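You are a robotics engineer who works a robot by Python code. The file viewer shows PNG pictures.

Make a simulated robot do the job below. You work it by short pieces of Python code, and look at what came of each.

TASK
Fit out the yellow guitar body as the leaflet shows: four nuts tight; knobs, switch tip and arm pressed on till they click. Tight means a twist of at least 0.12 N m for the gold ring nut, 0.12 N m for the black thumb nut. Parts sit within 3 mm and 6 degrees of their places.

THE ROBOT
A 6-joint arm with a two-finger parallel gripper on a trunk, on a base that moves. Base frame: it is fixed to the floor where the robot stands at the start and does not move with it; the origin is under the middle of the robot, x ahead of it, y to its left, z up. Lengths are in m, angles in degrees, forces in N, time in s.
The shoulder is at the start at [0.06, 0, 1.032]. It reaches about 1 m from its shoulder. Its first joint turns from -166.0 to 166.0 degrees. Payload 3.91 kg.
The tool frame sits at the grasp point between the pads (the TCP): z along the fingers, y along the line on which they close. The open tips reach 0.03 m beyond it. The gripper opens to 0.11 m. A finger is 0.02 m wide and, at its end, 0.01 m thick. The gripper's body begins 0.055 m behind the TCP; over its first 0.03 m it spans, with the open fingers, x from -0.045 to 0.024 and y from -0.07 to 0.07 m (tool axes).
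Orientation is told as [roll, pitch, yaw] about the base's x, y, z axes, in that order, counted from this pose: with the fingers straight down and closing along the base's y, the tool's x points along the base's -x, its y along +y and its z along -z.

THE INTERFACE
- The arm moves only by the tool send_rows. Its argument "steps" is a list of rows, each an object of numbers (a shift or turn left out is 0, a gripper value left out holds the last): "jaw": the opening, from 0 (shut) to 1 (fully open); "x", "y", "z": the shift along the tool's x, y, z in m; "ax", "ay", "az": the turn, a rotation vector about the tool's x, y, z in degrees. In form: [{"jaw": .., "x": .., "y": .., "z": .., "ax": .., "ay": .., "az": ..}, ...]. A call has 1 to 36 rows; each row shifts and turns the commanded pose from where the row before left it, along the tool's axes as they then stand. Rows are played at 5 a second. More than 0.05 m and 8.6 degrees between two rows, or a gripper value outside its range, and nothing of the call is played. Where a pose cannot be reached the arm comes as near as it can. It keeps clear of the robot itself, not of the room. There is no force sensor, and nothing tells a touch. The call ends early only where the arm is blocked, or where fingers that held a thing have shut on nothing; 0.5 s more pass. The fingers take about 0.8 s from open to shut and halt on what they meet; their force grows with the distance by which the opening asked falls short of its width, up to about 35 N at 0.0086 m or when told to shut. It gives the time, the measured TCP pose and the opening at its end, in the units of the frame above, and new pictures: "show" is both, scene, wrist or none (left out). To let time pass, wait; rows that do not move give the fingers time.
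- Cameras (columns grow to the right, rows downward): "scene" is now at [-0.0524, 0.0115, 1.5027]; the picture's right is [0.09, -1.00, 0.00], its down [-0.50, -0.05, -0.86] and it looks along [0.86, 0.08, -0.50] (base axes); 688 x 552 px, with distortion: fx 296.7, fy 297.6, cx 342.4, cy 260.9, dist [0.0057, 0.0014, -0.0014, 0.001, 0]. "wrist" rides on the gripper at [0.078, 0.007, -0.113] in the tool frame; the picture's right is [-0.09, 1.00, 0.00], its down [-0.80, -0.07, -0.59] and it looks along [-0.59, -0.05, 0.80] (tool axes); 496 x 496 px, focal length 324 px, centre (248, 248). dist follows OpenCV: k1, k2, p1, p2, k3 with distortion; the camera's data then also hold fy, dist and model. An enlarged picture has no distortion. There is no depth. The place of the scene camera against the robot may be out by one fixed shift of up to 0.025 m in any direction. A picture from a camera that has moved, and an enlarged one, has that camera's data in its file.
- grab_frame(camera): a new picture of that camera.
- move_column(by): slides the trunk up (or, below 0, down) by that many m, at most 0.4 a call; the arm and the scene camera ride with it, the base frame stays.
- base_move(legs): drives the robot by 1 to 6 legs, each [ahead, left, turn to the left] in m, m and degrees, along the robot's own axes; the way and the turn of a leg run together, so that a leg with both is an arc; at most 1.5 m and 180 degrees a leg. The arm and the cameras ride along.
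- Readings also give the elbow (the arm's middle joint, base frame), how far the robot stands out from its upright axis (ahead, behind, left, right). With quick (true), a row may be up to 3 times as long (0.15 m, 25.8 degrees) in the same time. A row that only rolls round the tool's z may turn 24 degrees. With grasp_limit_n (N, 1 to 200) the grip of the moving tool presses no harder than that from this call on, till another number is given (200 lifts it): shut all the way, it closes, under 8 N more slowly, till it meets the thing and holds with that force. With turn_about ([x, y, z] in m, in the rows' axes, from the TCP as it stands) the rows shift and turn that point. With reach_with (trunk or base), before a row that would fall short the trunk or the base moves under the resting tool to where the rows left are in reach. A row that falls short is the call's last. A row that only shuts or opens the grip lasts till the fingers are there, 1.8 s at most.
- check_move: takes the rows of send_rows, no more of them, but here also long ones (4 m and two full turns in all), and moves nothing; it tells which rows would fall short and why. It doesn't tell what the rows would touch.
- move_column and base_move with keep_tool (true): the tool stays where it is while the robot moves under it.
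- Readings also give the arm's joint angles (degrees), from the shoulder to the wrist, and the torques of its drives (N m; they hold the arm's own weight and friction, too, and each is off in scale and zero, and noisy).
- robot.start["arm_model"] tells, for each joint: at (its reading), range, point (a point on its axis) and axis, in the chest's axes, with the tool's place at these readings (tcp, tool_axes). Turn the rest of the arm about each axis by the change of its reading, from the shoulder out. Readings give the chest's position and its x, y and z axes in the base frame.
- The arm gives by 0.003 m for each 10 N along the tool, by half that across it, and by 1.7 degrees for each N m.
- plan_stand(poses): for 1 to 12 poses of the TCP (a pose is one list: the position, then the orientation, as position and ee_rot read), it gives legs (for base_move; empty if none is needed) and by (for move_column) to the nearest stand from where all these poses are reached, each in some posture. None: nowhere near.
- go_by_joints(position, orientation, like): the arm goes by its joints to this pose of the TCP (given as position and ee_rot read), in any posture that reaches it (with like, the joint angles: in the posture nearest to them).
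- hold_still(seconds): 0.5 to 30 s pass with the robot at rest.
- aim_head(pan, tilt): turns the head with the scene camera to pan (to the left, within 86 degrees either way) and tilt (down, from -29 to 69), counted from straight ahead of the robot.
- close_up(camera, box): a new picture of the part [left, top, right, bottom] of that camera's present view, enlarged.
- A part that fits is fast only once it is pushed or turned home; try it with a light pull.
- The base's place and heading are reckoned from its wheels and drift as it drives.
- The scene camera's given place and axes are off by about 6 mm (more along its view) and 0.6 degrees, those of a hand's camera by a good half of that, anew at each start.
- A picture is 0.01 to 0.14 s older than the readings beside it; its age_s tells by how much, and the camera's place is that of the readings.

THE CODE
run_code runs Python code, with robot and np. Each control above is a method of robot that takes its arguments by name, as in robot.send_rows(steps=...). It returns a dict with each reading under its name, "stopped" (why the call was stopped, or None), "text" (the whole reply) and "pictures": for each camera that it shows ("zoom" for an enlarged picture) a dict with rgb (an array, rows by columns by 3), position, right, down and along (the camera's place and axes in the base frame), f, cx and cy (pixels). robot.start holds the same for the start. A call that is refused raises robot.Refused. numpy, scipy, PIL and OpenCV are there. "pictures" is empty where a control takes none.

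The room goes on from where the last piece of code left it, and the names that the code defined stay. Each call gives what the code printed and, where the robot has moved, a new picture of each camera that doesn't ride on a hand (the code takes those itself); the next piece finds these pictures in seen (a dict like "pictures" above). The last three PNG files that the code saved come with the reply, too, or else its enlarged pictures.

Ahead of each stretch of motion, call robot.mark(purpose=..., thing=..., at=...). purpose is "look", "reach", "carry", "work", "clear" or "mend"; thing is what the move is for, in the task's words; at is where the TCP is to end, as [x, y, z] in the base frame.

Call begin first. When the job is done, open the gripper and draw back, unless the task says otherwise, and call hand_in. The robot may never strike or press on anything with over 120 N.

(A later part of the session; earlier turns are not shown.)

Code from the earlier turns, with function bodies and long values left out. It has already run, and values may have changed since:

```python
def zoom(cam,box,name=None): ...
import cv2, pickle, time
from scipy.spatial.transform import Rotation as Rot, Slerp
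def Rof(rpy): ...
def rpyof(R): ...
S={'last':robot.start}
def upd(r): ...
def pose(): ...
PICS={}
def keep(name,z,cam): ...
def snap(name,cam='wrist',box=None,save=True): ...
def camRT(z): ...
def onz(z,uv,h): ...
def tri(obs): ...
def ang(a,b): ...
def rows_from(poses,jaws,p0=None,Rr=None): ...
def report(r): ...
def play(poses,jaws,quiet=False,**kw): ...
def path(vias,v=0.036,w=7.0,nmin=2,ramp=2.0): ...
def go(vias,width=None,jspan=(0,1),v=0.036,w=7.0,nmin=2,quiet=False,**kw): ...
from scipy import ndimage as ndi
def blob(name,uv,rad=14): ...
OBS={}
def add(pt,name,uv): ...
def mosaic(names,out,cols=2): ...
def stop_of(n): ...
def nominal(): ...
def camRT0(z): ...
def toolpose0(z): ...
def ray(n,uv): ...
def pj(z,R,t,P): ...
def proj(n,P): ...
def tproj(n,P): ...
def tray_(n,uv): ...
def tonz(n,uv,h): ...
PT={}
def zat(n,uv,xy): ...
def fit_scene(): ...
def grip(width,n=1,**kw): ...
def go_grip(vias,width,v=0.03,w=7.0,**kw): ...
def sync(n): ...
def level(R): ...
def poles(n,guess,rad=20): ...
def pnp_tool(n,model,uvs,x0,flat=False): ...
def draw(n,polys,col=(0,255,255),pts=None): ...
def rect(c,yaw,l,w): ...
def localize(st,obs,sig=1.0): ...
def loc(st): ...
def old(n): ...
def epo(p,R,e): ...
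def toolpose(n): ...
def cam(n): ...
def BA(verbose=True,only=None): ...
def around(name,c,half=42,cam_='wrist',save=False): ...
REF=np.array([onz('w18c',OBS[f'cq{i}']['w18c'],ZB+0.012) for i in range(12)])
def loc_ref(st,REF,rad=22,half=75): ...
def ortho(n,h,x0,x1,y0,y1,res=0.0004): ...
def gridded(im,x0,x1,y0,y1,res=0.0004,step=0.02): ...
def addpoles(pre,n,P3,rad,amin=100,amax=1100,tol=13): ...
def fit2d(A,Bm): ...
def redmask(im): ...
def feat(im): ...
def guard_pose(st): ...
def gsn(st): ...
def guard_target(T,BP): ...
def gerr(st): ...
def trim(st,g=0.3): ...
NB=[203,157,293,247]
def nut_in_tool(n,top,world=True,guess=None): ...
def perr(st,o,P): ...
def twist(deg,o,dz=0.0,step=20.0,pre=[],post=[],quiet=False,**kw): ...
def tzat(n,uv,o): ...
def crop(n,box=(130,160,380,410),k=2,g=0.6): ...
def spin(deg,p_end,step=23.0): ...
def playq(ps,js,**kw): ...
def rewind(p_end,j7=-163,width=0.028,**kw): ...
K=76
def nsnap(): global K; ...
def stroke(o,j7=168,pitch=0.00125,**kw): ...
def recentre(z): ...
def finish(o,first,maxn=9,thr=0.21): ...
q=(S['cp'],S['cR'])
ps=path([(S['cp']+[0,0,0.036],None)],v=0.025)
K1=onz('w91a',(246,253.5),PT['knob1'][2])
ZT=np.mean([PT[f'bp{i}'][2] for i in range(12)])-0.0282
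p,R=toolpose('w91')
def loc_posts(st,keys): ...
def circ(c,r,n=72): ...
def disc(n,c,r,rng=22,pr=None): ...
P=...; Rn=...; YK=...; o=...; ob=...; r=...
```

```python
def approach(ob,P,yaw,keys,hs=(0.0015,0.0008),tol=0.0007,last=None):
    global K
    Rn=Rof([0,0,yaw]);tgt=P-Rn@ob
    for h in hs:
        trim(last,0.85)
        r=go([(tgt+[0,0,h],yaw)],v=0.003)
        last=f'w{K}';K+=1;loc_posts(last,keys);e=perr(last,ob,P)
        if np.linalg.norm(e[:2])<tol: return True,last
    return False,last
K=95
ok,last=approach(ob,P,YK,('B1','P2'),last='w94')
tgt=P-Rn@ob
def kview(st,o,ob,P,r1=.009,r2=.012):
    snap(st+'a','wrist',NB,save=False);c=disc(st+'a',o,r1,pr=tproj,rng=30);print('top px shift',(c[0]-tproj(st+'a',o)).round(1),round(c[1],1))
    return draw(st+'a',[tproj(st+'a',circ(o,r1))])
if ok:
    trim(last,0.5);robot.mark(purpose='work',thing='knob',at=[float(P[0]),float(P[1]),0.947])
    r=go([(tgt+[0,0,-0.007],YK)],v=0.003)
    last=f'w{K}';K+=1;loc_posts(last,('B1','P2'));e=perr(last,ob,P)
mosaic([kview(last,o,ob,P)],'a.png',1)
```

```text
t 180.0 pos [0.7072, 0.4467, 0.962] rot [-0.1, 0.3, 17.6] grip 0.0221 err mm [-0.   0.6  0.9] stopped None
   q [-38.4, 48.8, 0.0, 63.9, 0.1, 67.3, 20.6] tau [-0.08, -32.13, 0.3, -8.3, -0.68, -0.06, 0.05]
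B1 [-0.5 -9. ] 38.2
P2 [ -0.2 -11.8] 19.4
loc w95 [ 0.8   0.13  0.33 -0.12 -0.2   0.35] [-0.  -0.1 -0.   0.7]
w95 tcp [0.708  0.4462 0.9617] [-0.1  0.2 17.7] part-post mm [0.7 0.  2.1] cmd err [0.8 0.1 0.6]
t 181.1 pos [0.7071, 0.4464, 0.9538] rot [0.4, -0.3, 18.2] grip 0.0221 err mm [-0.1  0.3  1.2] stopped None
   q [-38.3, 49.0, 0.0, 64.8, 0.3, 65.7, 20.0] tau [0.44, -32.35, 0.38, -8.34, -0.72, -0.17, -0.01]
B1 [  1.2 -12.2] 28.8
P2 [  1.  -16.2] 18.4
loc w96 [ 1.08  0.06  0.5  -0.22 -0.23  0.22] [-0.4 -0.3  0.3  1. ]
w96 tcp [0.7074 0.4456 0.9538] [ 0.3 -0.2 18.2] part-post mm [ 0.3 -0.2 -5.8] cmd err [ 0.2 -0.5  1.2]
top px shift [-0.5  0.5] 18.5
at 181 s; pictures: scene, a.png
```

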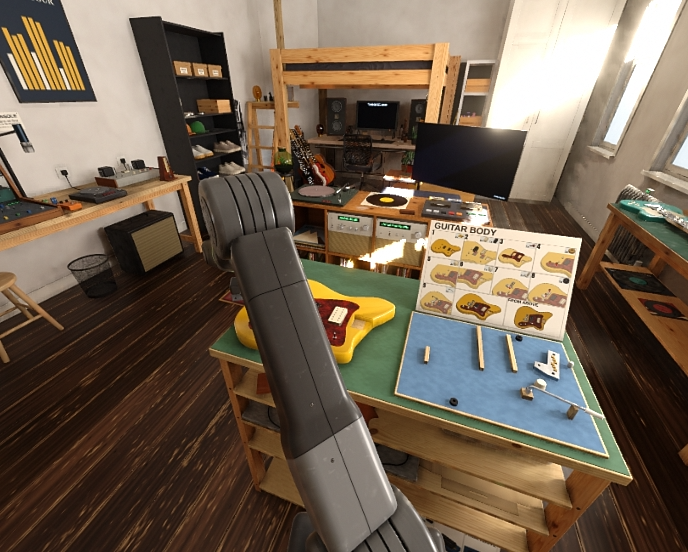

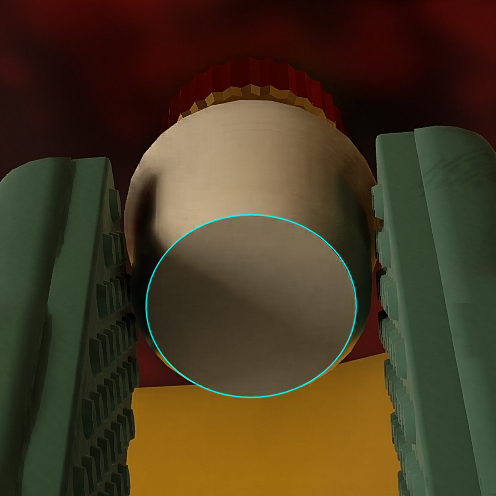

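```python
AM=robot.start['arm_model']
def force(r,r0):
    """rough force on the tool from the change in joint torques"""
    q=np.radians(np.array(r['joint angles'])-AM['at']);M=np.eye(3);t=np.zeros(3);ax=[];pt=[]
    for i in range(7):
        a=np.array(AM['axis'][i]);p=np.array(AM['point'][i]);ax.append(M@a);pt.append(M@p+t)
        Ri=Rot.from_rotvec(a*q[i]).as_matrix();t=t+M@(p-Ri@p);M=M@Ri
    tip=M@(np.array(AM['tcp'])+[0,0,-0.028])+t;J=np.array([np.cross(a,tip-p) for a,p in zip(ax,pt)])
    w=1/np.array([0.35,0.9,1e3,0.5,0.08,0.08,1e3]);d=np.array(r['joint torques'])-np.array(r0)
    return np.linalg.lstsq(-J*w[:,None],d*w,rcond=None)[0].round(1)
T0=[0.3,-32.5,0.25,-8.3,-0.7,-0.03,0]
for h in (-0.0135,-0.0185):
    r=go([(tgt+[0,0,h],YK)],v=0.003)
    last=f'w{K}';K+=1;loc_posts(last,('B1','P2'));e=perr(last,ob,P);F=force(r,T0);print('F',F);im=kview(last,o,ob,P)
    if F[2]>30 or r['stopped']: break
mosaic([im],'a.png',1)
```

```text
t 182.2 pos [0.7057, 0.4459, 0.9488] rot [0.2, -0.2, 18.2] grip 0.0221 err mm [-1.5 -0.2  2.7] stopped None
   q [-38.4, 49.5, 0.0, 65.0, 0.1, 65.2, 20.2] tau [-0.19, -30.56, 0.21, -9.21, -0.69, -0.76, 0.06]
B1 [ 3.5 -7.5] 31.0
P2 [  3.8 -10.5] 19.5
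loc w97 [ 0.71 -0.18  0.33 -0.17 -0.05  0.06] [-0.4 -0.5  0.1  0.8]
w97 tcp [0.7069 0.4457 0.9485] [ 0.1 -0.2 18.2] part-post mm [ -0.2  -0.3 -11.1] cmd err [-0.3 -0.4  2.4]
F [-2.5 -2.   2.3]
top px shift [-0.5  0.5] 20.7
t 183.1 pos [0.7056, 0.446, 0.9488] rot [0.2, -0.3, 18.2] grip 0.0221 err mm [-1.6 -0.1  7.7] stopped None
   q [-38.5, 49.7, 0.0, 64.9, 0.0, 65.1, 20.3] tau [0.18, -23.46, 0.15, -5.9, -0.04, -0.89, -0.06]
B1 [ 5.2 -6.2] 29.6
P2 [  6.5 -12. ] 20.8
loc w98 [ 0.93 -0.43  0.15 -0.04  0.27  0.03] [-0.2 -1.5 -0.2  1.7]
w98 tcp [0.7065 0.446  0.9492] [ 0.1 -0.3 18.2] part-post mm [ -0.6   0.  -10.4] cmd err [-0.8 -0.1  8.1]
F [-3.2 -2.1 14.4]
top px shift [-0.2  0.5] 22.3
at 183 s; pictures: scene, a.png
```

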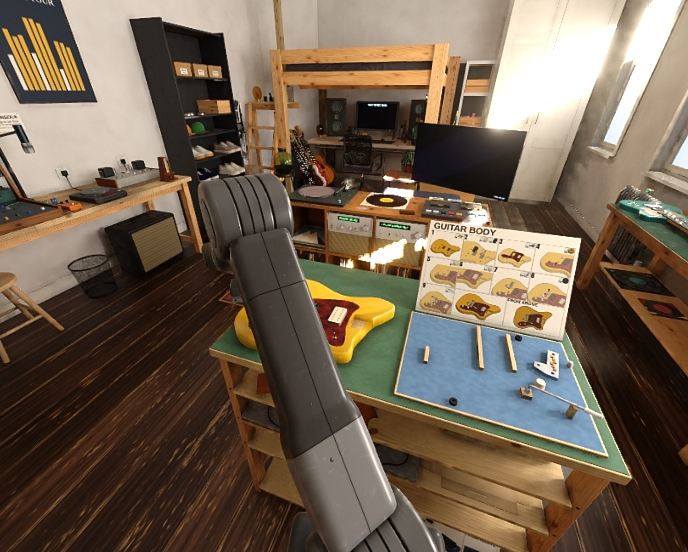

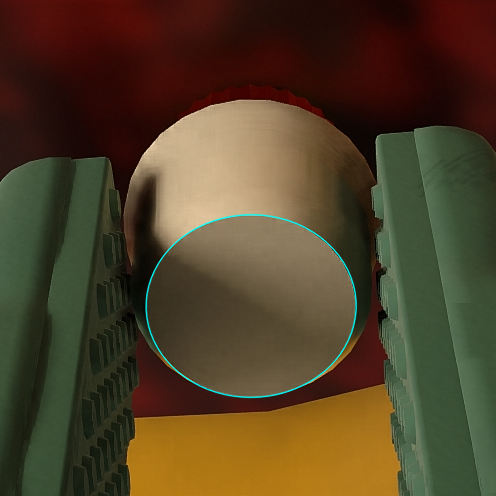

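```python
r=go([(tgt+[0,0,-0.025],YK)],v=0.003)
last=f'w{K}';K+=1;loc_posts(last,('B1','P2'));e=perr(last,ob,P);F=force(r,T0);print('F',F);im2=kview(last,o,ob,P)
mosaic([PICS['w97a']['rgb'],im,im2],'a.png',3)
for st in('w96','w97','w98','w99'):
    print(st,[((OBS[k][st+k]-[PICS[st+k]['cx'],PICS[st+k]['cy']])).round(1) for k in('B1','P2')])
```

```text
t 184.2 pos [0.7065, 0.4468, 0.9463] rot [0.3, -0.6, 18.2] grip 0.0221 err mm [-0.7  0.7 11.7] stopped None
   q [-38.4, 49.8, 0.0, 65.0, 0.2, 64.5, 20.1] tau [0.74, -13.64, 0.27, -2.07, -0.01, -0.65, -0.1]
B1 [ 1.2 -9.8] 30.3
P2 [  0.8 -14.8] 19.2
loc w99 [ 0.99  0.02  0.33 -0.11  0.   -0.  ] [-0.6 -0.8  0.4  1.3]
w99 tcp [0.7069 0.446  0.9467] [ 0.3 -0.6 18.2] part-post mm [ -0.    0.1 -13. ] cmd err [-0.3 -0.1 12. ]
F [-4.4  0.3 26.7]
top px shift [1.8 9.2] 20.6
w96 [array([-860.3,   39.6]), array([-718. , -415.9])]
w97 [array([-880. ,   77.4]), array([-737.3, -382.5])]
w98 [array([-879.6,   76.9]), array([-737.8, -382.6])]
w99 [array([-890.7,   89.4]), array([-750.3, -373.1])]
at 184 s; pictures: scene, a.png
```

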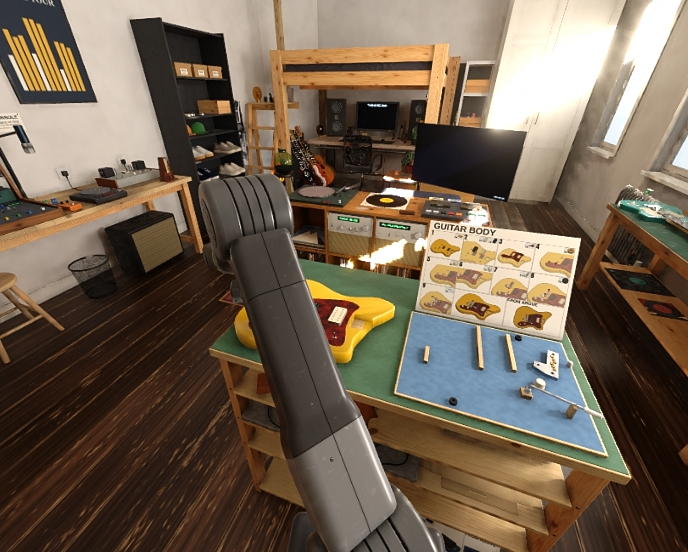

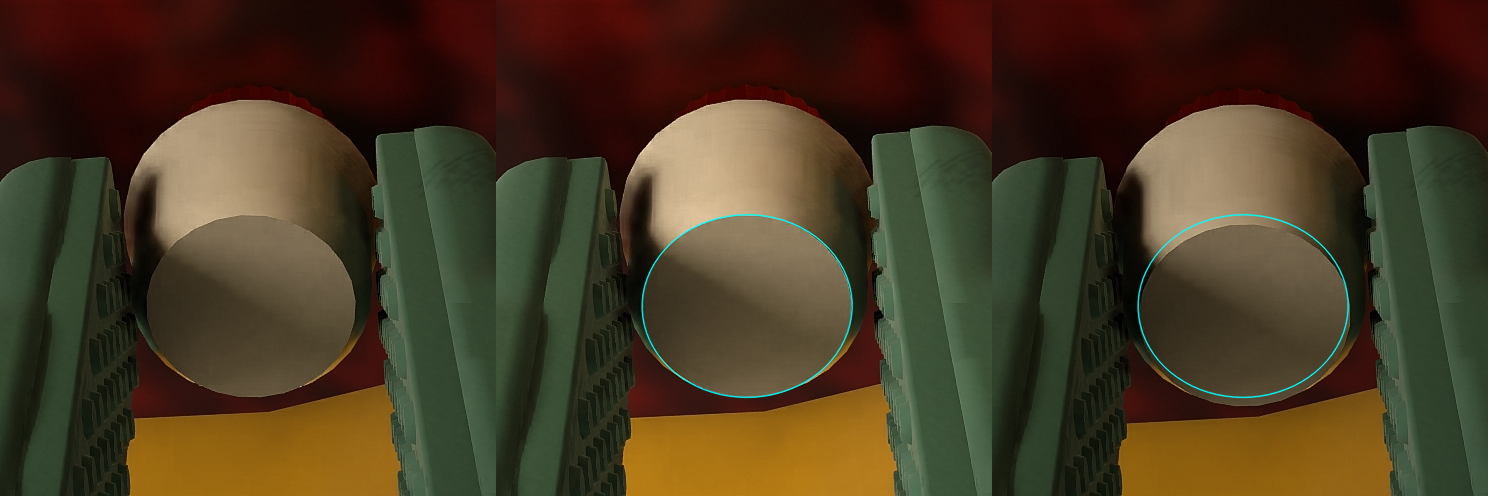

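```python
r=go([(tgt+[0,0,-0.0112],YK)],v=0.004)
last=f'w{K}';K+=1;loc_posts(last,('B1','P2'));e=perr(last,ob,P);F=force(r,T0);print('F',F);im3=kview(last,o,ob,P)
mosaic([im2,im3],'a.png',2)
for st in('w99',last):
    print(st,[((OBS[k][st+k]-[PICS[st+k]['cx'],PICS[st+k]['cy']])).round(1) for k in('B1','P2')])
```

```text
t 185.5 pos [0.7067, 0.4469, 0.9463] rot [0.3, 0.0, 18.2] grip 0.0221 err mm [-0.5  0.8 -2.1] stopped None
   q [-38.3, 49.6, 0.0, 65.0, 0.3, 65.0, 20.0] tau [1.48, -36.27, 0.28, -10.37, -1.09, -0.59, -0.08]
B1 [4.5 1. ] 30.8
P2 [ 5.5 -2.2] 17.6
loc w100 [ 0.29 -0.44 -0.14  0.1   0.35 -0.18] [-0.1 -1.3 -0.2  1.1]
w100 tcp [0.7071 0.4462 0.9469] [ 0.3 -0.1 18.2] part-post mm [ -0.1   0.2 -12.8] cmd err [-0.1  0.1 -1.6]
F [-2.4 -0.6 -3.6]
top px shift [2. 9.] 21.0
w99 [array([-890.7,   89.4]), array([-750.3, -373.1])]
w100 [array([-892.3,   90.2]), array([-749.9, -375. ])]
at 186 s; pictures: scene, a.png
```

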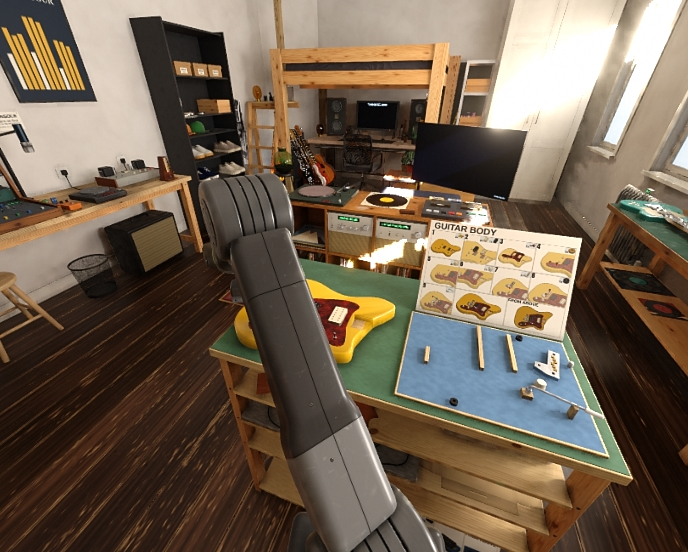

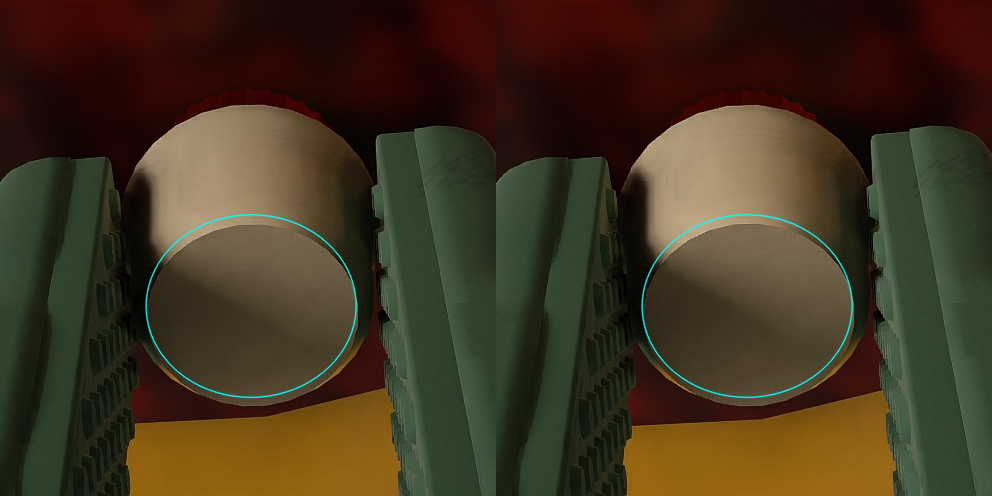

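```python
r=go([(tgt+[0,0,-0.0096],YK)],v=0.004)
last=f'w{K}';K+=1;loc_posts(last,('B1','P2'));e=perr(last,ob,P);F=force(r,T0);print('F',F);im3=kview(last,o,ob,P)
print(last,[((OBS[k][last+k]-[PICS[last+k]['cx'],PICS[last+k]['cy']])).round(1) for k in('B1','P2')])
```

```text
t 186.3 pos [0.7075, 0.4465, 0.9499] rot [0.3, -0.3, 18.2] grip 0.0221 err mm [ 0.3  0.4 -0.1] stopped None
   q [-38.4, 49.2, 0.0, 65.0, 0.2, 65.2, 20.0] tau [0.29, -32.18, 0.24, -8.58, -0.68, 0.09, 0.02]
B1 [ 3.8 -7. ] 31.9
P2 [  4. -10.] 19.3
loc w101 [ 0.69 -0.21  0.31 -0.16 -0.05  0.03] [-0.4 -0.5  0.1  0.9]
w101 tcp [0.7075 0.4458 0.9509] [ 0.3 -0.3 18.2] part-post mm [ 0.4 -0.1 -8.7] cmd err [ 0.2 -0.3  0.9]
F [ 0.4  0.2 -0.4]
top px shift [2.2 9. ] 18.2
w101 [array([-873. ,   56.8]), array([-730.7, -402.1])]
at 186 s; pictures: scene, 423_zoom.png, 424_zoom.png, 425_zoom.png
```

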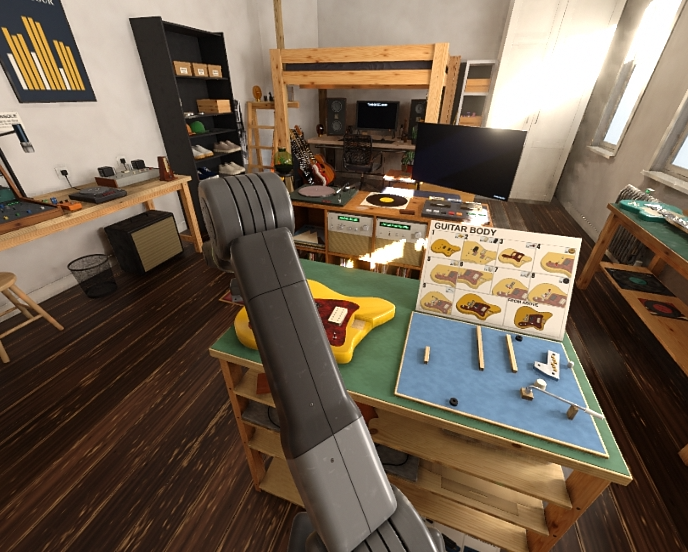

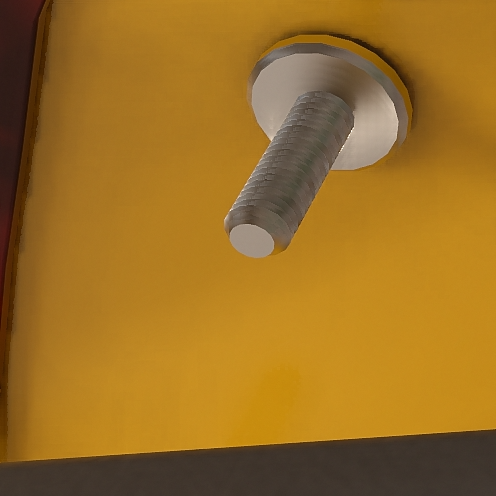

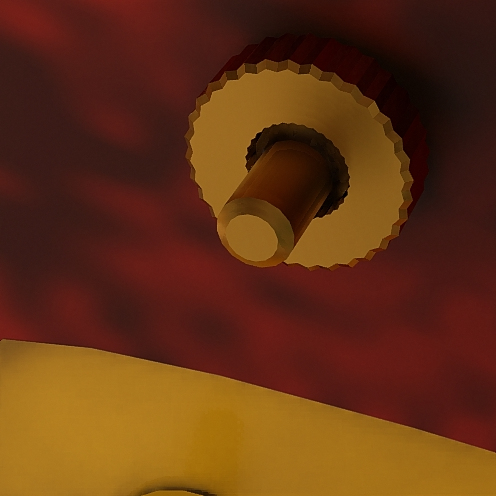

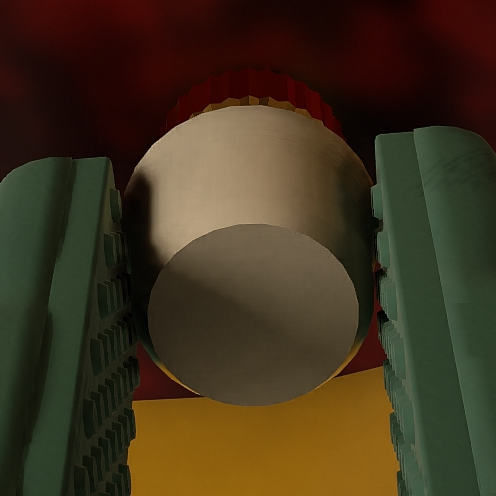

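```python
robot.mark(purpose='mend',thing='knob',at=[float(P[0]),float(P[1]),0.947])
o=tzat('w101a',tproj('w101a',o)+[2,9],o);print(o);ob=o+[0,0,0.017]
trim(last,0.8);tgt=P-Rn@ob
r=go([(tgt+[0,0,0.004],YK)],v=0.005)
def probe(keys,quiet=True):
    global K
    import io,contextlib
    st=f'w{K}';K+=1
    with contextlib.redirect_stdout(io.StringIO()): loc_posts(st,keys)
    p,R=toolpose(st);e=p+R@ob-P;F=force(S['last'],T0)
    print(st,'cmd',((S['cp']+S['cR']@ob-P)*1e3).round(1),'is',(e*1e3).round(1),'F',F,'px',[((OBS[k][st+k]-[PICS[st+k]['cx'],PICS[st+k]['cy']])).round(1).tolist() for k in keys if st+k in OBS[k]],S['last']['joint torques'])
    return st,e,F
last,e,F=probe(('B1','P2'))
if np.linalg.norm(e[:2])<0.0012:
    trim(last,0.5)
    for h in (-0.008,-0.0095,-0.011,-0.0125,-0.014):
        r=go([(tgt+[0,0,h],YK)],v=0.004,nmin=1,quiet=True);last,e,F=probe(('B1','P2'))
mosaic([kview(last,o,ob,P)],'a.png',1)
```

```text
[0.0007 0.0002 0.0153]
t 187.6 pos [0.7065, 0.4464, 0.962] rot [0.0, 0.3, 18.2] grip 0.0221 err mm [-0.8  0.5 -0.1] stopped None
   q [-38.4, 48.7, 0.0, 64.1, 0.1, 67.3, 20.2] tau [0.77, -32.42, 0.13, -8.21, -0.67, -0.05, -0.06]
w102 cmd [0. 0. 4.] is [-0.6  0.2  4.2] F [-0.2  0.2  0.8] px [[-832.7, -8.9], [-691.0, -453.6]] [0.77, -32.42, 0.13, -8.21, -0.67, -0.05, -0.06]
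w103 cmd [ 0.  0. -8.] is [ 0.5 -0.1 -8.8] F [-0.3  0.5  0.5] px [[-877.2, 65.8], [-733.5, -396.7]] [0.71, -32.25, 0.32, -8.17, -0.79, -0.02, 0.0]
w104 cmd [ 0.   0.  -9.5] is [ 0.5 -0.  -9.7] F [-0.4  0.6 -0.8] px [[-877.5, 75.6], [-738.5, -387.7]] [0.73, -32.92, 0.28, -8.49, -0.9, -0.01, -0.02]
w105 cmd [  0.   0. -11.] is [  0.4  -0.  -10.2] F [-0.7  0.7  0.9] px [[-878.6, 80.7], [-740.8, -382.4]] [0.8, -31.96, 0.28, -8.04, -0.87, -0.07, 0.02]
w106 cmd [  0.    0.  -12.5] is [  0.3   0.1 -11.9] F [-1.5  0.9  3.1] px [[-887.1, 93.1], [-749.9, -370.7]] [1.62, -31.14, 0.08, -7.82, -0.82, -0.18, -0.05]
w107 cmd [  0.   0. -14.] is [  0.2   0.1 -11.9] F [-2.7  0.4  5.6] px [[-887.4, 94.9], [-750.0, -369.8]] [1.24, -28.62, 0.13, -7.6, -0.87, -0.44, -0.02]
top px shift [0.2 0. ] 22.1
at 191 s; pictures: scene, a.png
```

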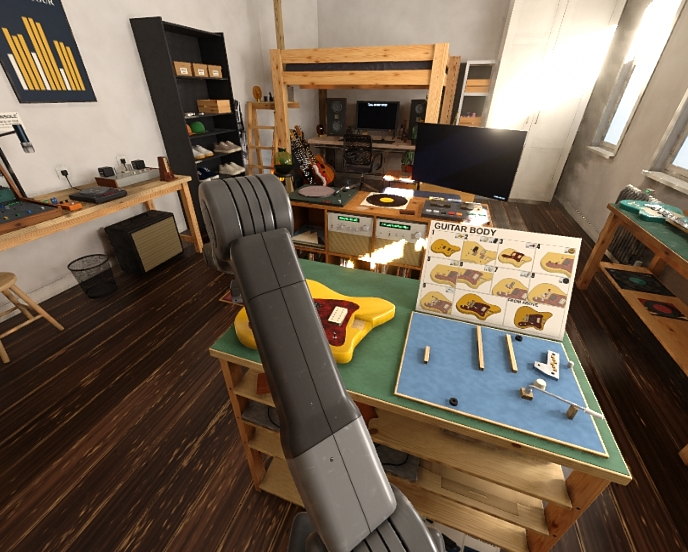

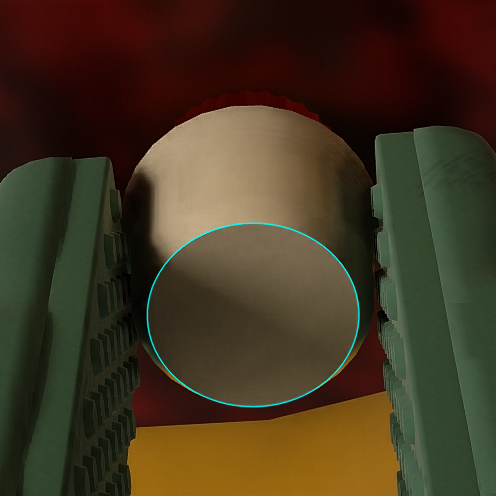

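```python
robot.mark(purpose='work',thing='knob',at=[float(P[0]),float(P[1]),0.946])
for h in (-0.020,-0.0105):
    r=go([(tgt+[0,0,h],YK)],v=0.004,quiet=True);last,e,F=probe(('B1','P2'));im=kview(last,o,ob,P)
mosaic([im],'a.png',1)
```

```text
w108 cmd [  0.   0. -20.] is [  0.2   0.2 -11.8] F [-3.1  0.5 22.4] px [[-886.8, 93.2], [-750.1, -369.9]] [0.58, -16.89, 0.13, -2.57, -0.08, -0.43, 0.05]
top px shift [-0.5  0.5] 20.8
w109 cmd [  0.    0.  -10.5] is [  0.1   0.2 -11.8] F [-1.6  0.1 -2.4] px [[-887.5, 94.0], [-749.6, -371.0]] [1.18, -34.65, 0.18, -9.59, -1.04, -0.32, -0.01]
top px shift [-0.2 -0.2] 22.4
at 194 s; pictures: scene, a.png
```

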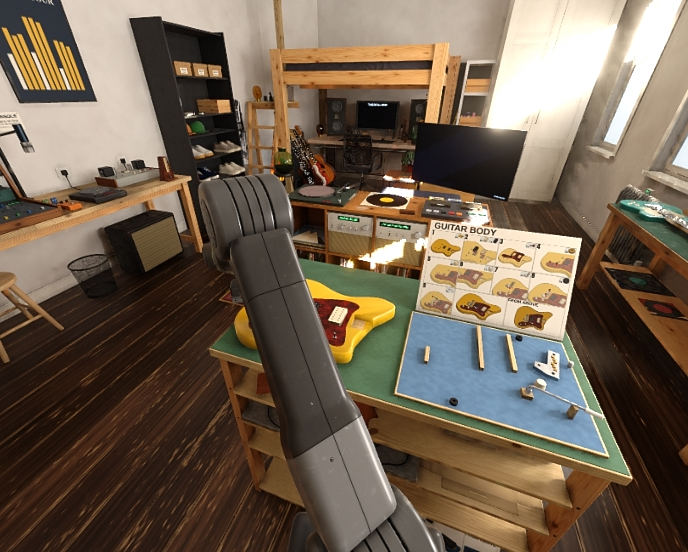

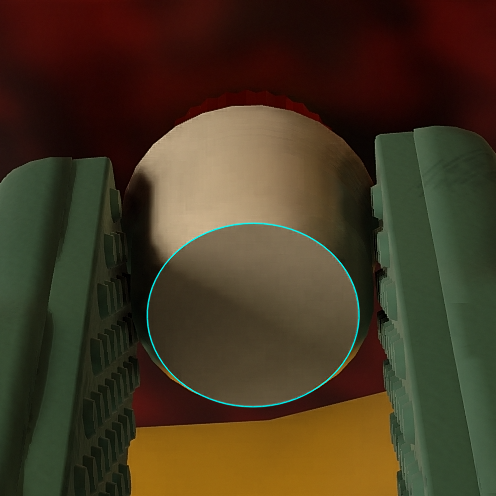

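```python
K2=PT['knob2'].copy();K2[2]=K1[2]
robot.mark(purpose='clear',thing='knob',at=[0.707,0.446,0.98])
q=(S['cp'],S['cR']);ps=path([(S['cp']+[0,0,0.03],None)],v=0.025)
r=play([q]+ps,[0.038/0.11]+[None]*len(ps))
last=f'w{K}';K+=1;loc_posts(last,('B1','P2'));KT=np.array([P[0],P[1],P[2]+0.005]);around(last+'k',proj(last,KT));c=disc(last+'k',KT,0.009);print(c,zat(last+'k',c[0],P),P);im=draw(last+'k',[proj(last+'k',circ(KT,.009))])
trim(last,0.5)
robot.mark(purpose='reach',thing='knob',at=[float(K2[0]),float(K2[1]),0.902])
r=go([((0.685,0.30,0.992),8),((K2[0]+0.006,K2[1]+0.04,0.975),-31),((K2[0],K2[1],0.938),-33)],v=0.042)
last=f'w{K}';K+=1;snap(last);around(last+'a',proj(last,K2),45);c=disc(last+'a',K2,0.009);add('knob2',last+'a',c[0]);K2=onz(last+'a',c[0],K2[2]);print(last,c,K2)
mosaic([im,draw(last+'a',[proj(last+'a',circ(K2,.009))])],'a.png');snap('s111body','scene',[240,295,300,343])
```

```text
t 195.2 pos [0.7077, 0.4465, 0.9786] rot [0.1, 0.1, 17.8] grip 0.0379 err mm [0.4 0.6 1. ] stopped None
   q [-38.3, 47.6, 0.0, 63.1, 0.2, 69.2, 20.6] tau [0.04, -31.52, 0.14, -8.72, -0.7, 0.09, 0.05]
B1 [2.8 0.8] 35.8
P2 [ 2.2 -0.5] 18.4
loc w110 [ 0.08 -0.22 -0.03 -0.05  0.05 -0.3 ] [-0.5 -0.6  0.2  0.5]
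(array([249.0256, 250.0262]), 23.046248061186347) [0.7065 0.446  0.9313] [0.7066 0.4459 0.9258]
t 200.2 pos [0.5907, -0.2899, 0.9356] rot [0.0, -0.1, -32.9] grip 0.0379 err mm [ 0.1  0.4 -2.4] stopped None
   q [39.4, 46.6, 0.0, 72.9, 0.0, 60.3, -6.5] tau [0.29, -30.84, 0.21, -7.74, -0.72, 0.02, 0.05]
w111 (array([256.9567, 239.3309]), 24.73965484944921) [ 0.5904 -0.289   0.8857]
at 200 s; pictures: scene, w111.png, a.png, s111body.png
```

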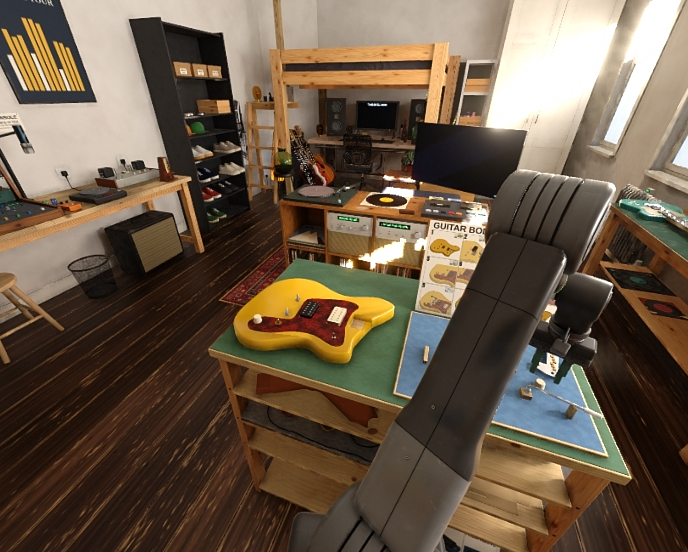

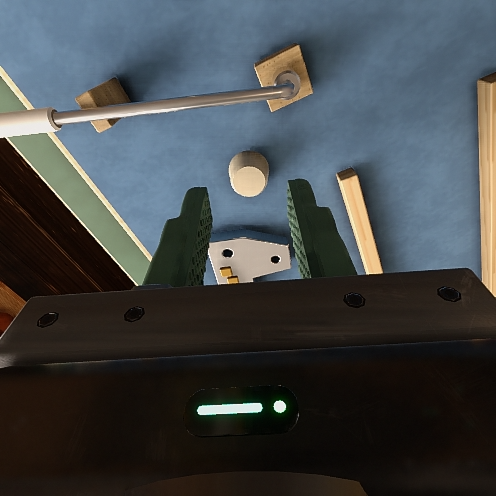

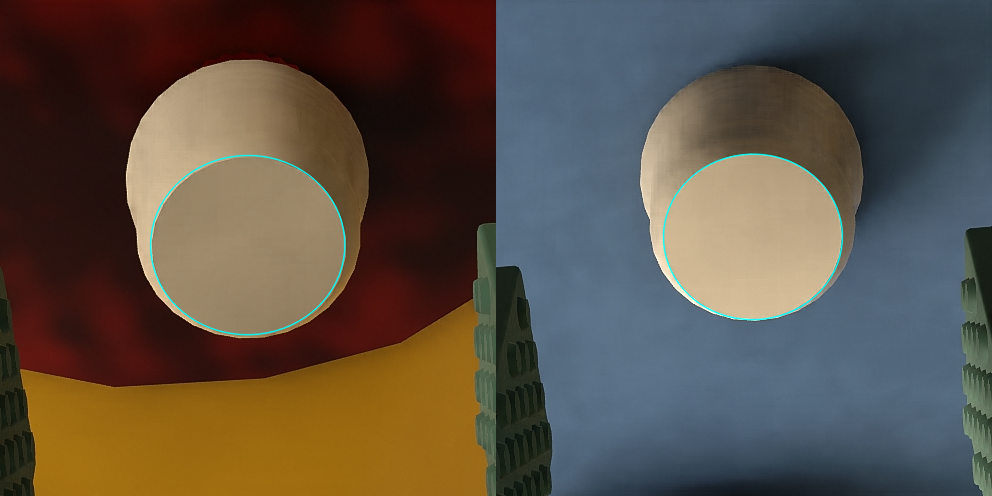

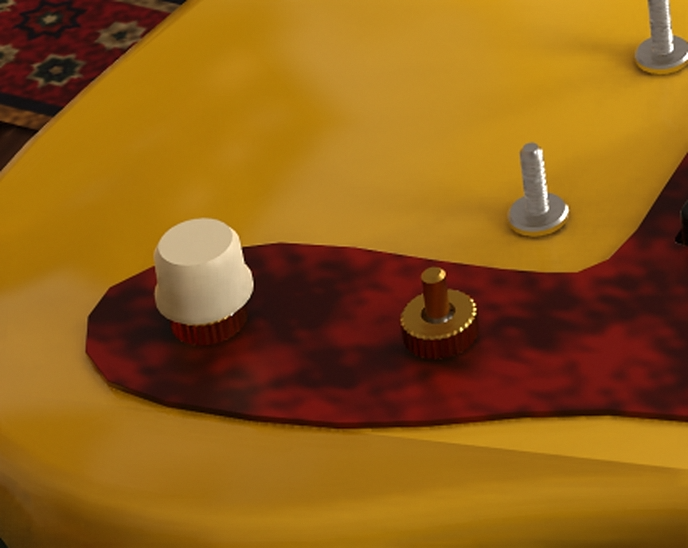

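```python
around('w111h',(280,82));around('w111s',(42,122));around('w111m',(105,110));around('w111b',(250,250),45)
PT['KT1']=np.array([0.7066,0.4459,0.9313])
trim(last,0.6)
r=go([((K2[0],K2[1],K2[2]+0.030-0.013),-33)],v=0.016)
def newst():
    global K
    K+=1;return f'w{K-1}'
def grip_disc(Ptop,rad,minw,force_n=200):
    st=newst();snap(st+'a','wrist',NB,save=False);c=disc(st+'a',Ptop,rad);p,R=toolpose(st+'a');zt=p[2]-Ptop[2];o=tonz(st+'a',c[0],zt);print('before',c,o)
    if c[1]<4 or abs(o[0])>0.004 or abs(o[1])>0.004:
        mosaic([st+'a'],'a.png',1);raise RuntimeError('part not between the fingers')
    r=grip(0.0,grasp_limit_n=force_n);st=newst();snap(st+'a','wrist',NB,save=False)
    if r['grip_width']<minw:
        mosaic([st+'a'],'a.png',1);raise RuntimeError('shut on nothing')
    zt=(zt+toolpose(st+'a')[0][2]-Ptop[2])/2;o[1]=0;c=disc(st+'a',o,rad,pr=tproj);o=tonz(st+'a',c[0],zt);print('after',c,o);return o,st+'a'
o,st=grip_disc(K2,0.009,0.015)
P=PT['P2'];robot.mark(purpose='carry',thing='knob',at=[float(P[0]),float(P[1]),0.947])
YK=80;Rn=Rof([0,0,YK]);ob=o+[0,0,0.017];tgt=P-Rn@ob
r=go([(S['cp']+[0.002,0.004,0.05],-31),((0.63,-0.05,0.985),10),(tgt+[-0.006,-0.035,0.02],YK-5),(tgt+[0,0,0.004],YK)],v=0.04)
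last=newst();loc_posts(last,('B1',));perr(last,ob,P);im=kview(last,o,ob,P)
mosaic([last,draw(im,[proj(last+'a',circ([P[0],P[1],0.9126],.009))])],'a.png')
```

```text
t 201.5 pos [0.5906, -0.2877, 0.9034] rot [0.0, -0.1, -32.9] grip 0.0379 err mm [0.2 1.3 0.7] stopped None
   q [39.3, 49.3, 0.0, 74.5, 0.0, 56.1, -6.4] tau [-0.08, -31.85, 0.26, -7.07, -0.64, -0.04, 0.06]
before (array([245.9773, 324.298 ]), 32.09472796294629) [-0.0011 -0.0005  0.0174]
t 202.2 pos [0.5904, -0.2876, 0.9035] rot [0.0, 0.0, -32.9] grip 0.0223 err mm [0.  1.4 0.8] stopped None
   q [39.3, 49.3, 0.0, 74.4, 0.0, 56.2, -6.5] tau [0.34, -31.13, 0.22, -7.32, -0.65, 0.03, 0.01]
after (array([253.2699, 327.308 ]), 26.538158081713924) [-0.0014  0.0001  0.0174]
t 207.5 pos [0.7071, 0.3833, 0.9665] rot [0.1, -0.2, 80.0] grip 0.0222 err mm [ 0.3 -1.6  1.9] stopped None
   q [-33.4, 44.9, 0.0, 70.6, 0.3, 64.4, -46.7] tau [0.48, -30.98, 0.14, -8.07, -0.64, -0.02, -0.02]
B1 [-3.8 -9. ] 23.5
loc w114 [-0.08  0.73  0.28  0.21 -0.09  0.29] [0.2 0.5]
w114 tcp [0.7074 0.3842 0.9668] [ 0.1 -0.3 80. ] part-post mm [ 0.6 -0.6  6.2] cmd err [ 0.6 -0.8  2.1]
top px shift [0. 0.] 25.1
at 208 s; pictures: scene, a.png
```

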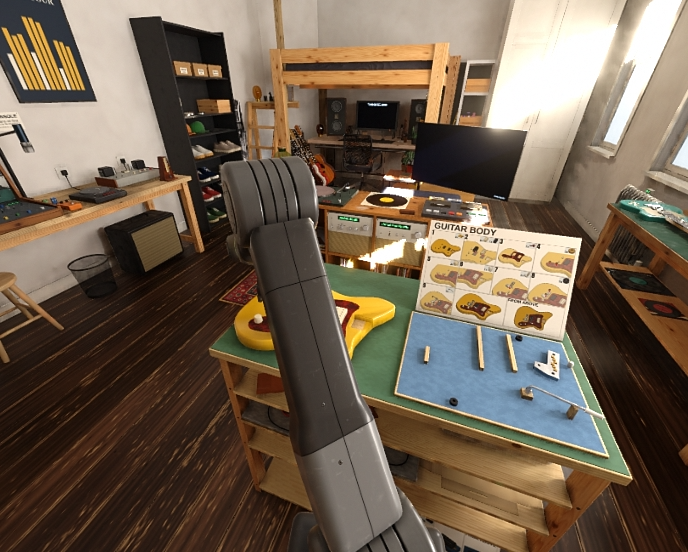

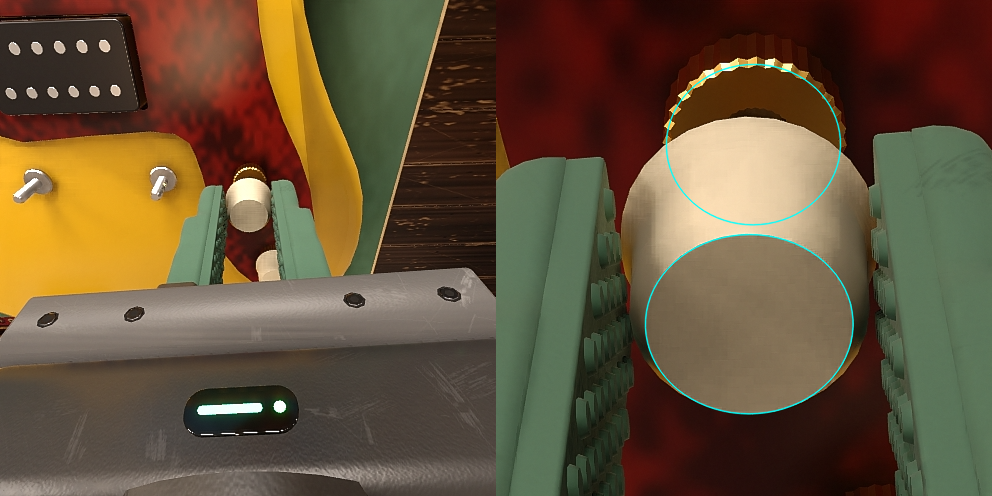

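```python
PT['B2']=PT['b2top']+PT['B1']-PT['b1top']
loc_posts(last,('B1','B2'));trim(last,0.7);T0=[0.4,-31.2,0.2,-8.05,-0.68,-0.02,0];KEYS=('B1','B2')
r=go([(tgt+[0,0,0.001],YK),(tgt+[0,0,-0.005],YK)],v=0.0035,quiet=True);last,e,F=probe(KEYS);free=e[2]+0.005
if e[2]<-0.003 and F[2]<4:
    robot.mark(purpose='work',thing='knob',at=[float(P[0]),float(P[1]),0.948])
    r=go([(tgt+[-e[0]/2,-e[1]/2,-0.020-free],YK)],v=0.004,quiet=True);last,e,F=probe(KEYS);im=kview(last,o,ob,P)
    r=go([(np.r_[S['cp'][:2],tgt[2]+e[2]+0.0015-free],YK)],v=0.004,quiet=True);last,e,F=probe(KEYS)
mosaic([kview(last,o,ob,P)],'a.png',1)
```

```text
B1 [-0.2 -0.5] 21.7
B2 [-5.2 -1. ] 25.2
loc w114 [ 0.07  0.96 -0.19  0.4   0.36  1.  ] [-0.9  0.1  1.   0.4]
w115 cmd [ 0.  0. -5.] is [ 0.1  0.6 -5.3] F [-0.1  0.1  1. ] px [[-589.8, -247.7]] [0.56, -30.68, 0.18, -7.86, -0.64, -0.03, -0.04]
w116 cmd [ -0.   -0.3 -19.7] is [  0.1   0.3 -12.4] F [-2.1  1.3 19.2] px [[-609.2, -204.9]] [0.78, -18.25, 0.22, -3.11, -0.18, -0.2, -0.04]
top px shift [0. 0.] 27.2
w117 cmd [ -0.   -0.3 -10.6] is [  0.1   0.3 -12.5] F [ 0.2  0.6 -5.5] px [[-609.8, -203.6]] [0.48, -34.56, 0.13, -9.15, -1.09, 0.08, 0.02]
top px shift [0.2 0. ] 27.6
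at 211 s; pictures: scene, a.png
```

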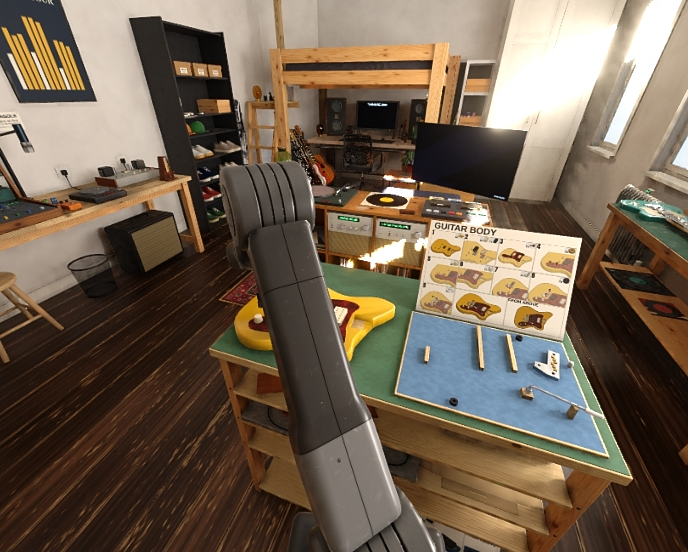

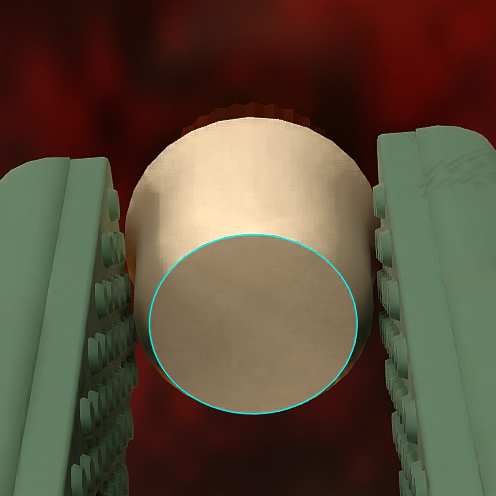

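```python
TP=np.array([0.6602,-0.3945,0.8868])
robot.mark(purpose='clear',thing='knob',at=[0.707,0.386,0.98])
q=(S['cp']-[0,0,0.0015],S['cR']);ps=path([(S['cp']+[0,0,0.03],None)],v=0.025)
r=play([q,q]+ps,[None,0.034/0.11]+[None]*len(ps))
last=newst();loc_posts(last,('B1','B2'));KT=np.array([P[0],P[1],P[2]+0.005]);around(last+'k',proj(last,KT));c=disc(last+'k',KT,0.009);print(c,zat(last+'k',c[0],P),P);im=draw(last+'k',[proj(last+'k',circ(KT,.009))])
trim(last,0.5)
robot.mark(purpose='reach',thing='switch tip',at=[float(TP[0]),float(TP[1]),0.903])
r=go([((0.70,0.25,0.992),77),((TP[0]+0.002,TP[1]+0.04,0.975),63),((TP[0],TP[1],0.94),62)],v=0.042,width=0.028,jspan=(0.5,1))
last=newst();snap(last);around(last+'a',proj(last,TP),42)
snap(last+'b','wrist',[130,190,370,290],save=False)
mosaic([im,draw(last+'a',[],pts=proj(last+'a',TP))],'a.png');print(last);snap('s119body','scene',[300,300,370,356],save=False);snap('s119t','scene',[545,340,595,380],save=False);mosaic(['s119body','s119t'],'b.png')
```

```text
t 212.7 pos [0.7081, 0.3854, 0.9798] rot [-0.2, 0.2, 79.9] grip 0.0345 err mm [ 1.3  0.7 -0.2] stopped None
   q [-33.7, 43.9, 0.0, 69.6, -0.3, 66.5, -46.1] tau [0.26, -30.61, 0.22, -8.11, -0.74, 0.0, 0.04]
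B1 [-3.2 -2.8] 20.3
B2 [-4.  -2.2] 22.6
loc w118 [-0.17  0.31 -0.01  0.16  0.16  0.04] [ 0.1  0.3  0.1 -0.1]
(array([246.6439, 248.7309]), 22.85683038411506) [0.7071 0.3863 0.9313] [0.707  0.3864 0.9262]
t 217.4 pos [0.6593, -0.3966, 0.9392] rot [-0.1, 0.1, 62.0] grip 0.0284 err mm [-0.9 -2.1 -0.8] stopped None
   q [42.6, 61.6, 0.0, 42.4, 0.0, 75.9, -104.6] tau [0.51, -37.95, 0.19, -9.15, -0.73, 0.1, -0.02]
w119
at 217 s; pictures: scene, w119.png, a.png, b.png
```

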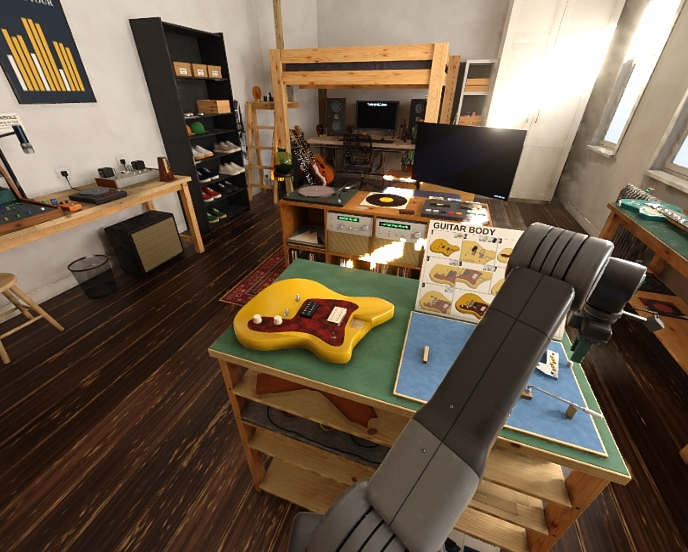

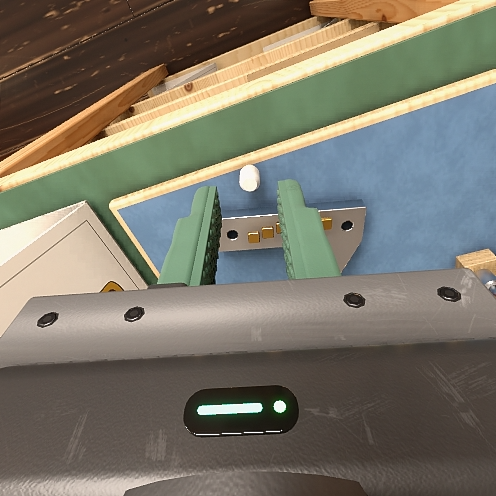

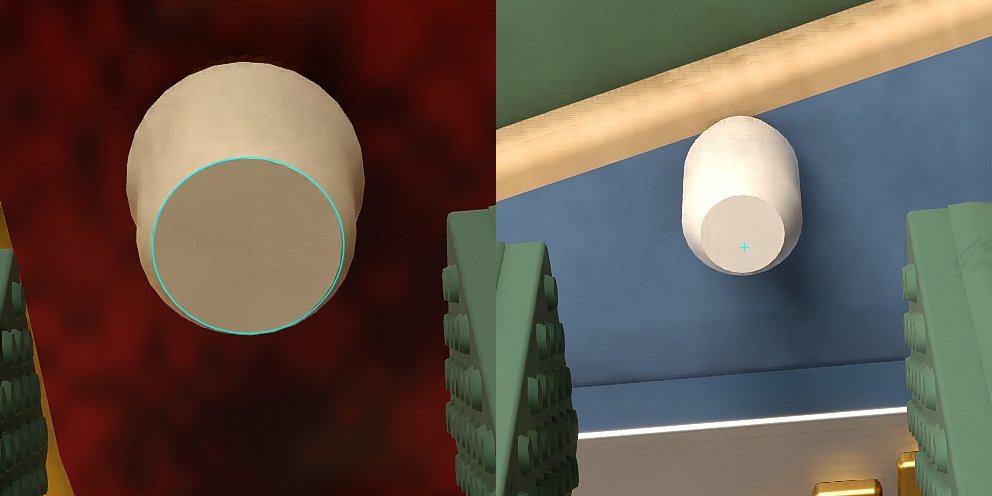

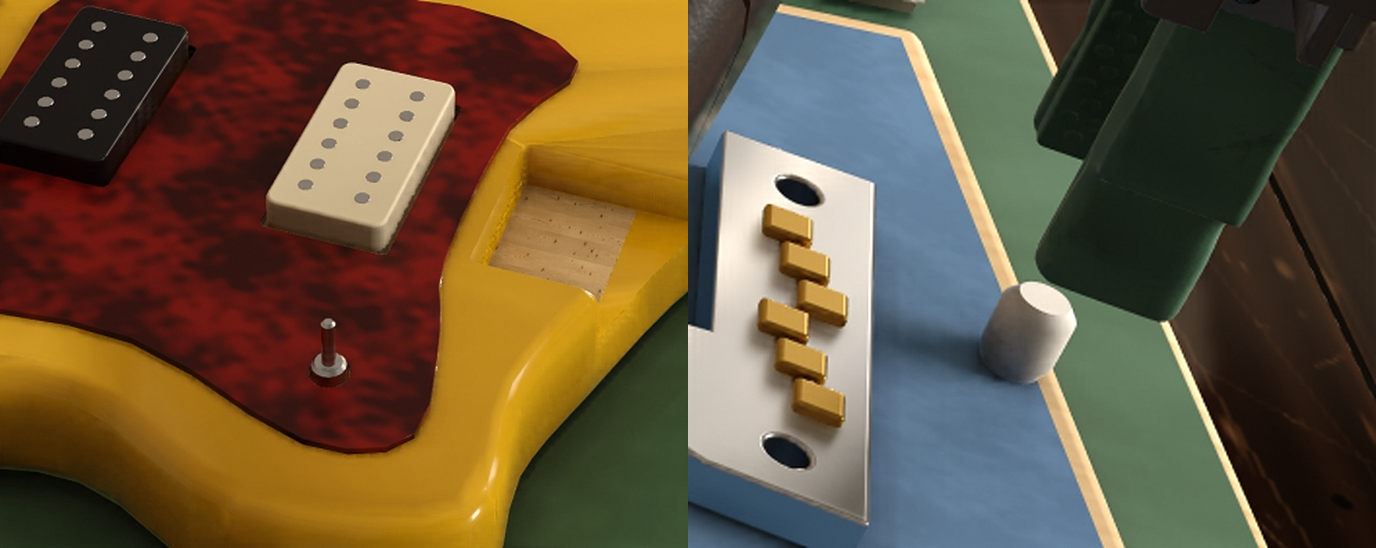

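```python
around('w119A',(233,235));around('w119B',(345,228))
print(tri([('w119a',(246.5,234)),('s119t',(355,300))]))
p,R=toolpose('w119')
for h in (0.884,0.885,0.886,0.887):
    c=onz('w119a',(246.5,234),h);print(c,np.linalg.norm(onz('w119a',(204.5,236),h)-onz('w119a',(288.5,232),h)),np.linalg.norm(onz('w119a',(186,215),h-.004)-onz('w119a',(306,210),h-.004)),zat('w119a',(243,116),c+R[:,0]*0.0048))
TP=onz('w119a',(246.5,234),0.886)
trim(last,0.6)
r=go([((TP[0],TP[1],TP[2]+0.030-0.0135),62)],v=0.016)
o,st=grip_disc(TP,0.004,0.006,force_n=25)
mosaic([draw(st,[tproj(st,circ(o,.004))])],'a.png',1)
```

```text
(array([ 0.6597, -0.3955,  0.8859]), array([0.0001, 0.0001]))
[ 0.6603 -0.3947  0.884 ] 0.008167479968996656 0.011851543918523689 [ 0.6579 -0.3988  0.8662]
[ 0.66   -0.3951  0.885 ] 0.008119666492933436 0.011783750934555816 [ 0.6576 -0.3992  0.8674]
[ 0.6598 -0.3955  0.886 ] 0.008071853016870124 0.011715957950587778 [ 0.6574 -0.3996  0.8686]
[ 0.6595 -0.3959  0.887 ] 0.008024039540806877 0.011648164966619932 [ 0.6571 -0.4     0.8697]
t 219.5 pos [0.6611, -0.3925, 0.9025] rot [0.0, 0.0, 62.0] grip 0.0284 err mm [ 1.3  3.  -0. ] stopped None
   q [42.4, 63.5, 0.0, 44.5, 0.1, 71.9, -104.4] tau [0.29, -38.2, 0.24, -8.73, -0.8, 0.09, 0.05]
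before (array([238.552 , 300.0543]), 29.369377725396745) [ 0.0017 -0.0009  0.0168]
t 220.9 pos [0.6606, -0.3926, 0.902] rot [0.2, -0.2, 61.9] grip 0.0108 err mm [ 0.8  2.9 -0.5] stopped None
   q [42.4, 63.7, 0.0, 44.3, 0.1, 72.3, -104.4] tau [0.31, -37.98, 0.15, -8.86, -0.72, 0.01, 0.0]
after (array([251.7542, 302.944 ]), 25.972156813788352) [0.0015 0.0002 0.0164]
at 221 s; pictures: scene, a.png
```

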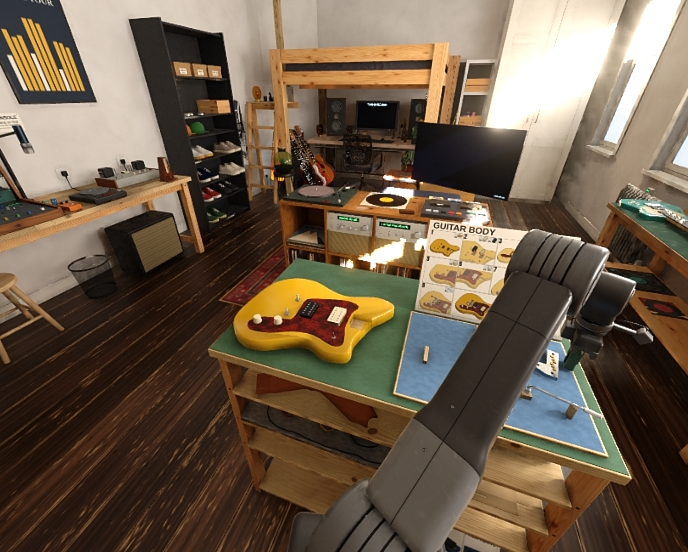

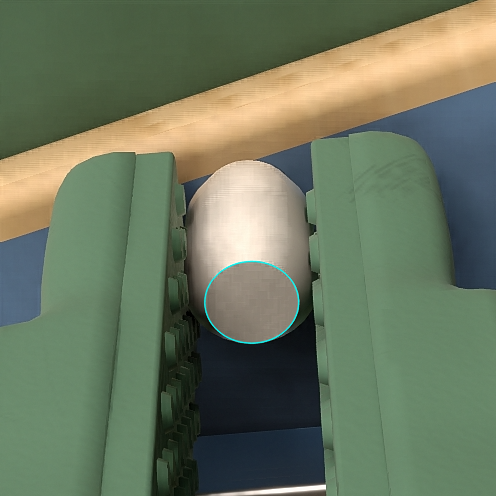

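```python
PT['SW']=PT['sw']+PT['B1']-PT['b1top'];P=PT['SW'];print(P)
trim(st,0.3)
robot.mark(purpose='carry',thing='switch tip',at=[float(P[0]),float(P[1]),0.947])
YK=100;Rn=Rof([0,0,YK]);ob=o+[0,0,0.017];tgt=P-Rn@ob
r=go([(S['cp']+[0.0,0.003,0.05],63),((0.662,-0.2,0.988),75),(tgt+[0,-0.04,0.03],YK-3),(tgt+[0,0,0.02],YK)],v=0.04)
last=newst();snap(last);im=kview(last,o,ob,P);around(last+'q',proj(last,REF).mean(0),70);print(last)
mosaic([draw(im,[],pts=proj(last+'a',P)),last+'q'],'a.png')
```

```text
[0.6685 0.2214 0.9249]
t 225.7 pos [0.6688, 0.224, 0.979] rot [0.1, -0.1, 99.7] grip 0.0108 err mm [0.4 1.  0.7] stopped None
   q [-19.9, 34.2, 0.0, 87.5, 0.2, 58.3, -80.0] tau [0.42, -25.11, 0.32, -7.24, -0.63, -0.01, -0.02]
top px shift [29.7 31. ] -2.2
w122
at 226 s; pictures: scene, w122.png, a.png
```

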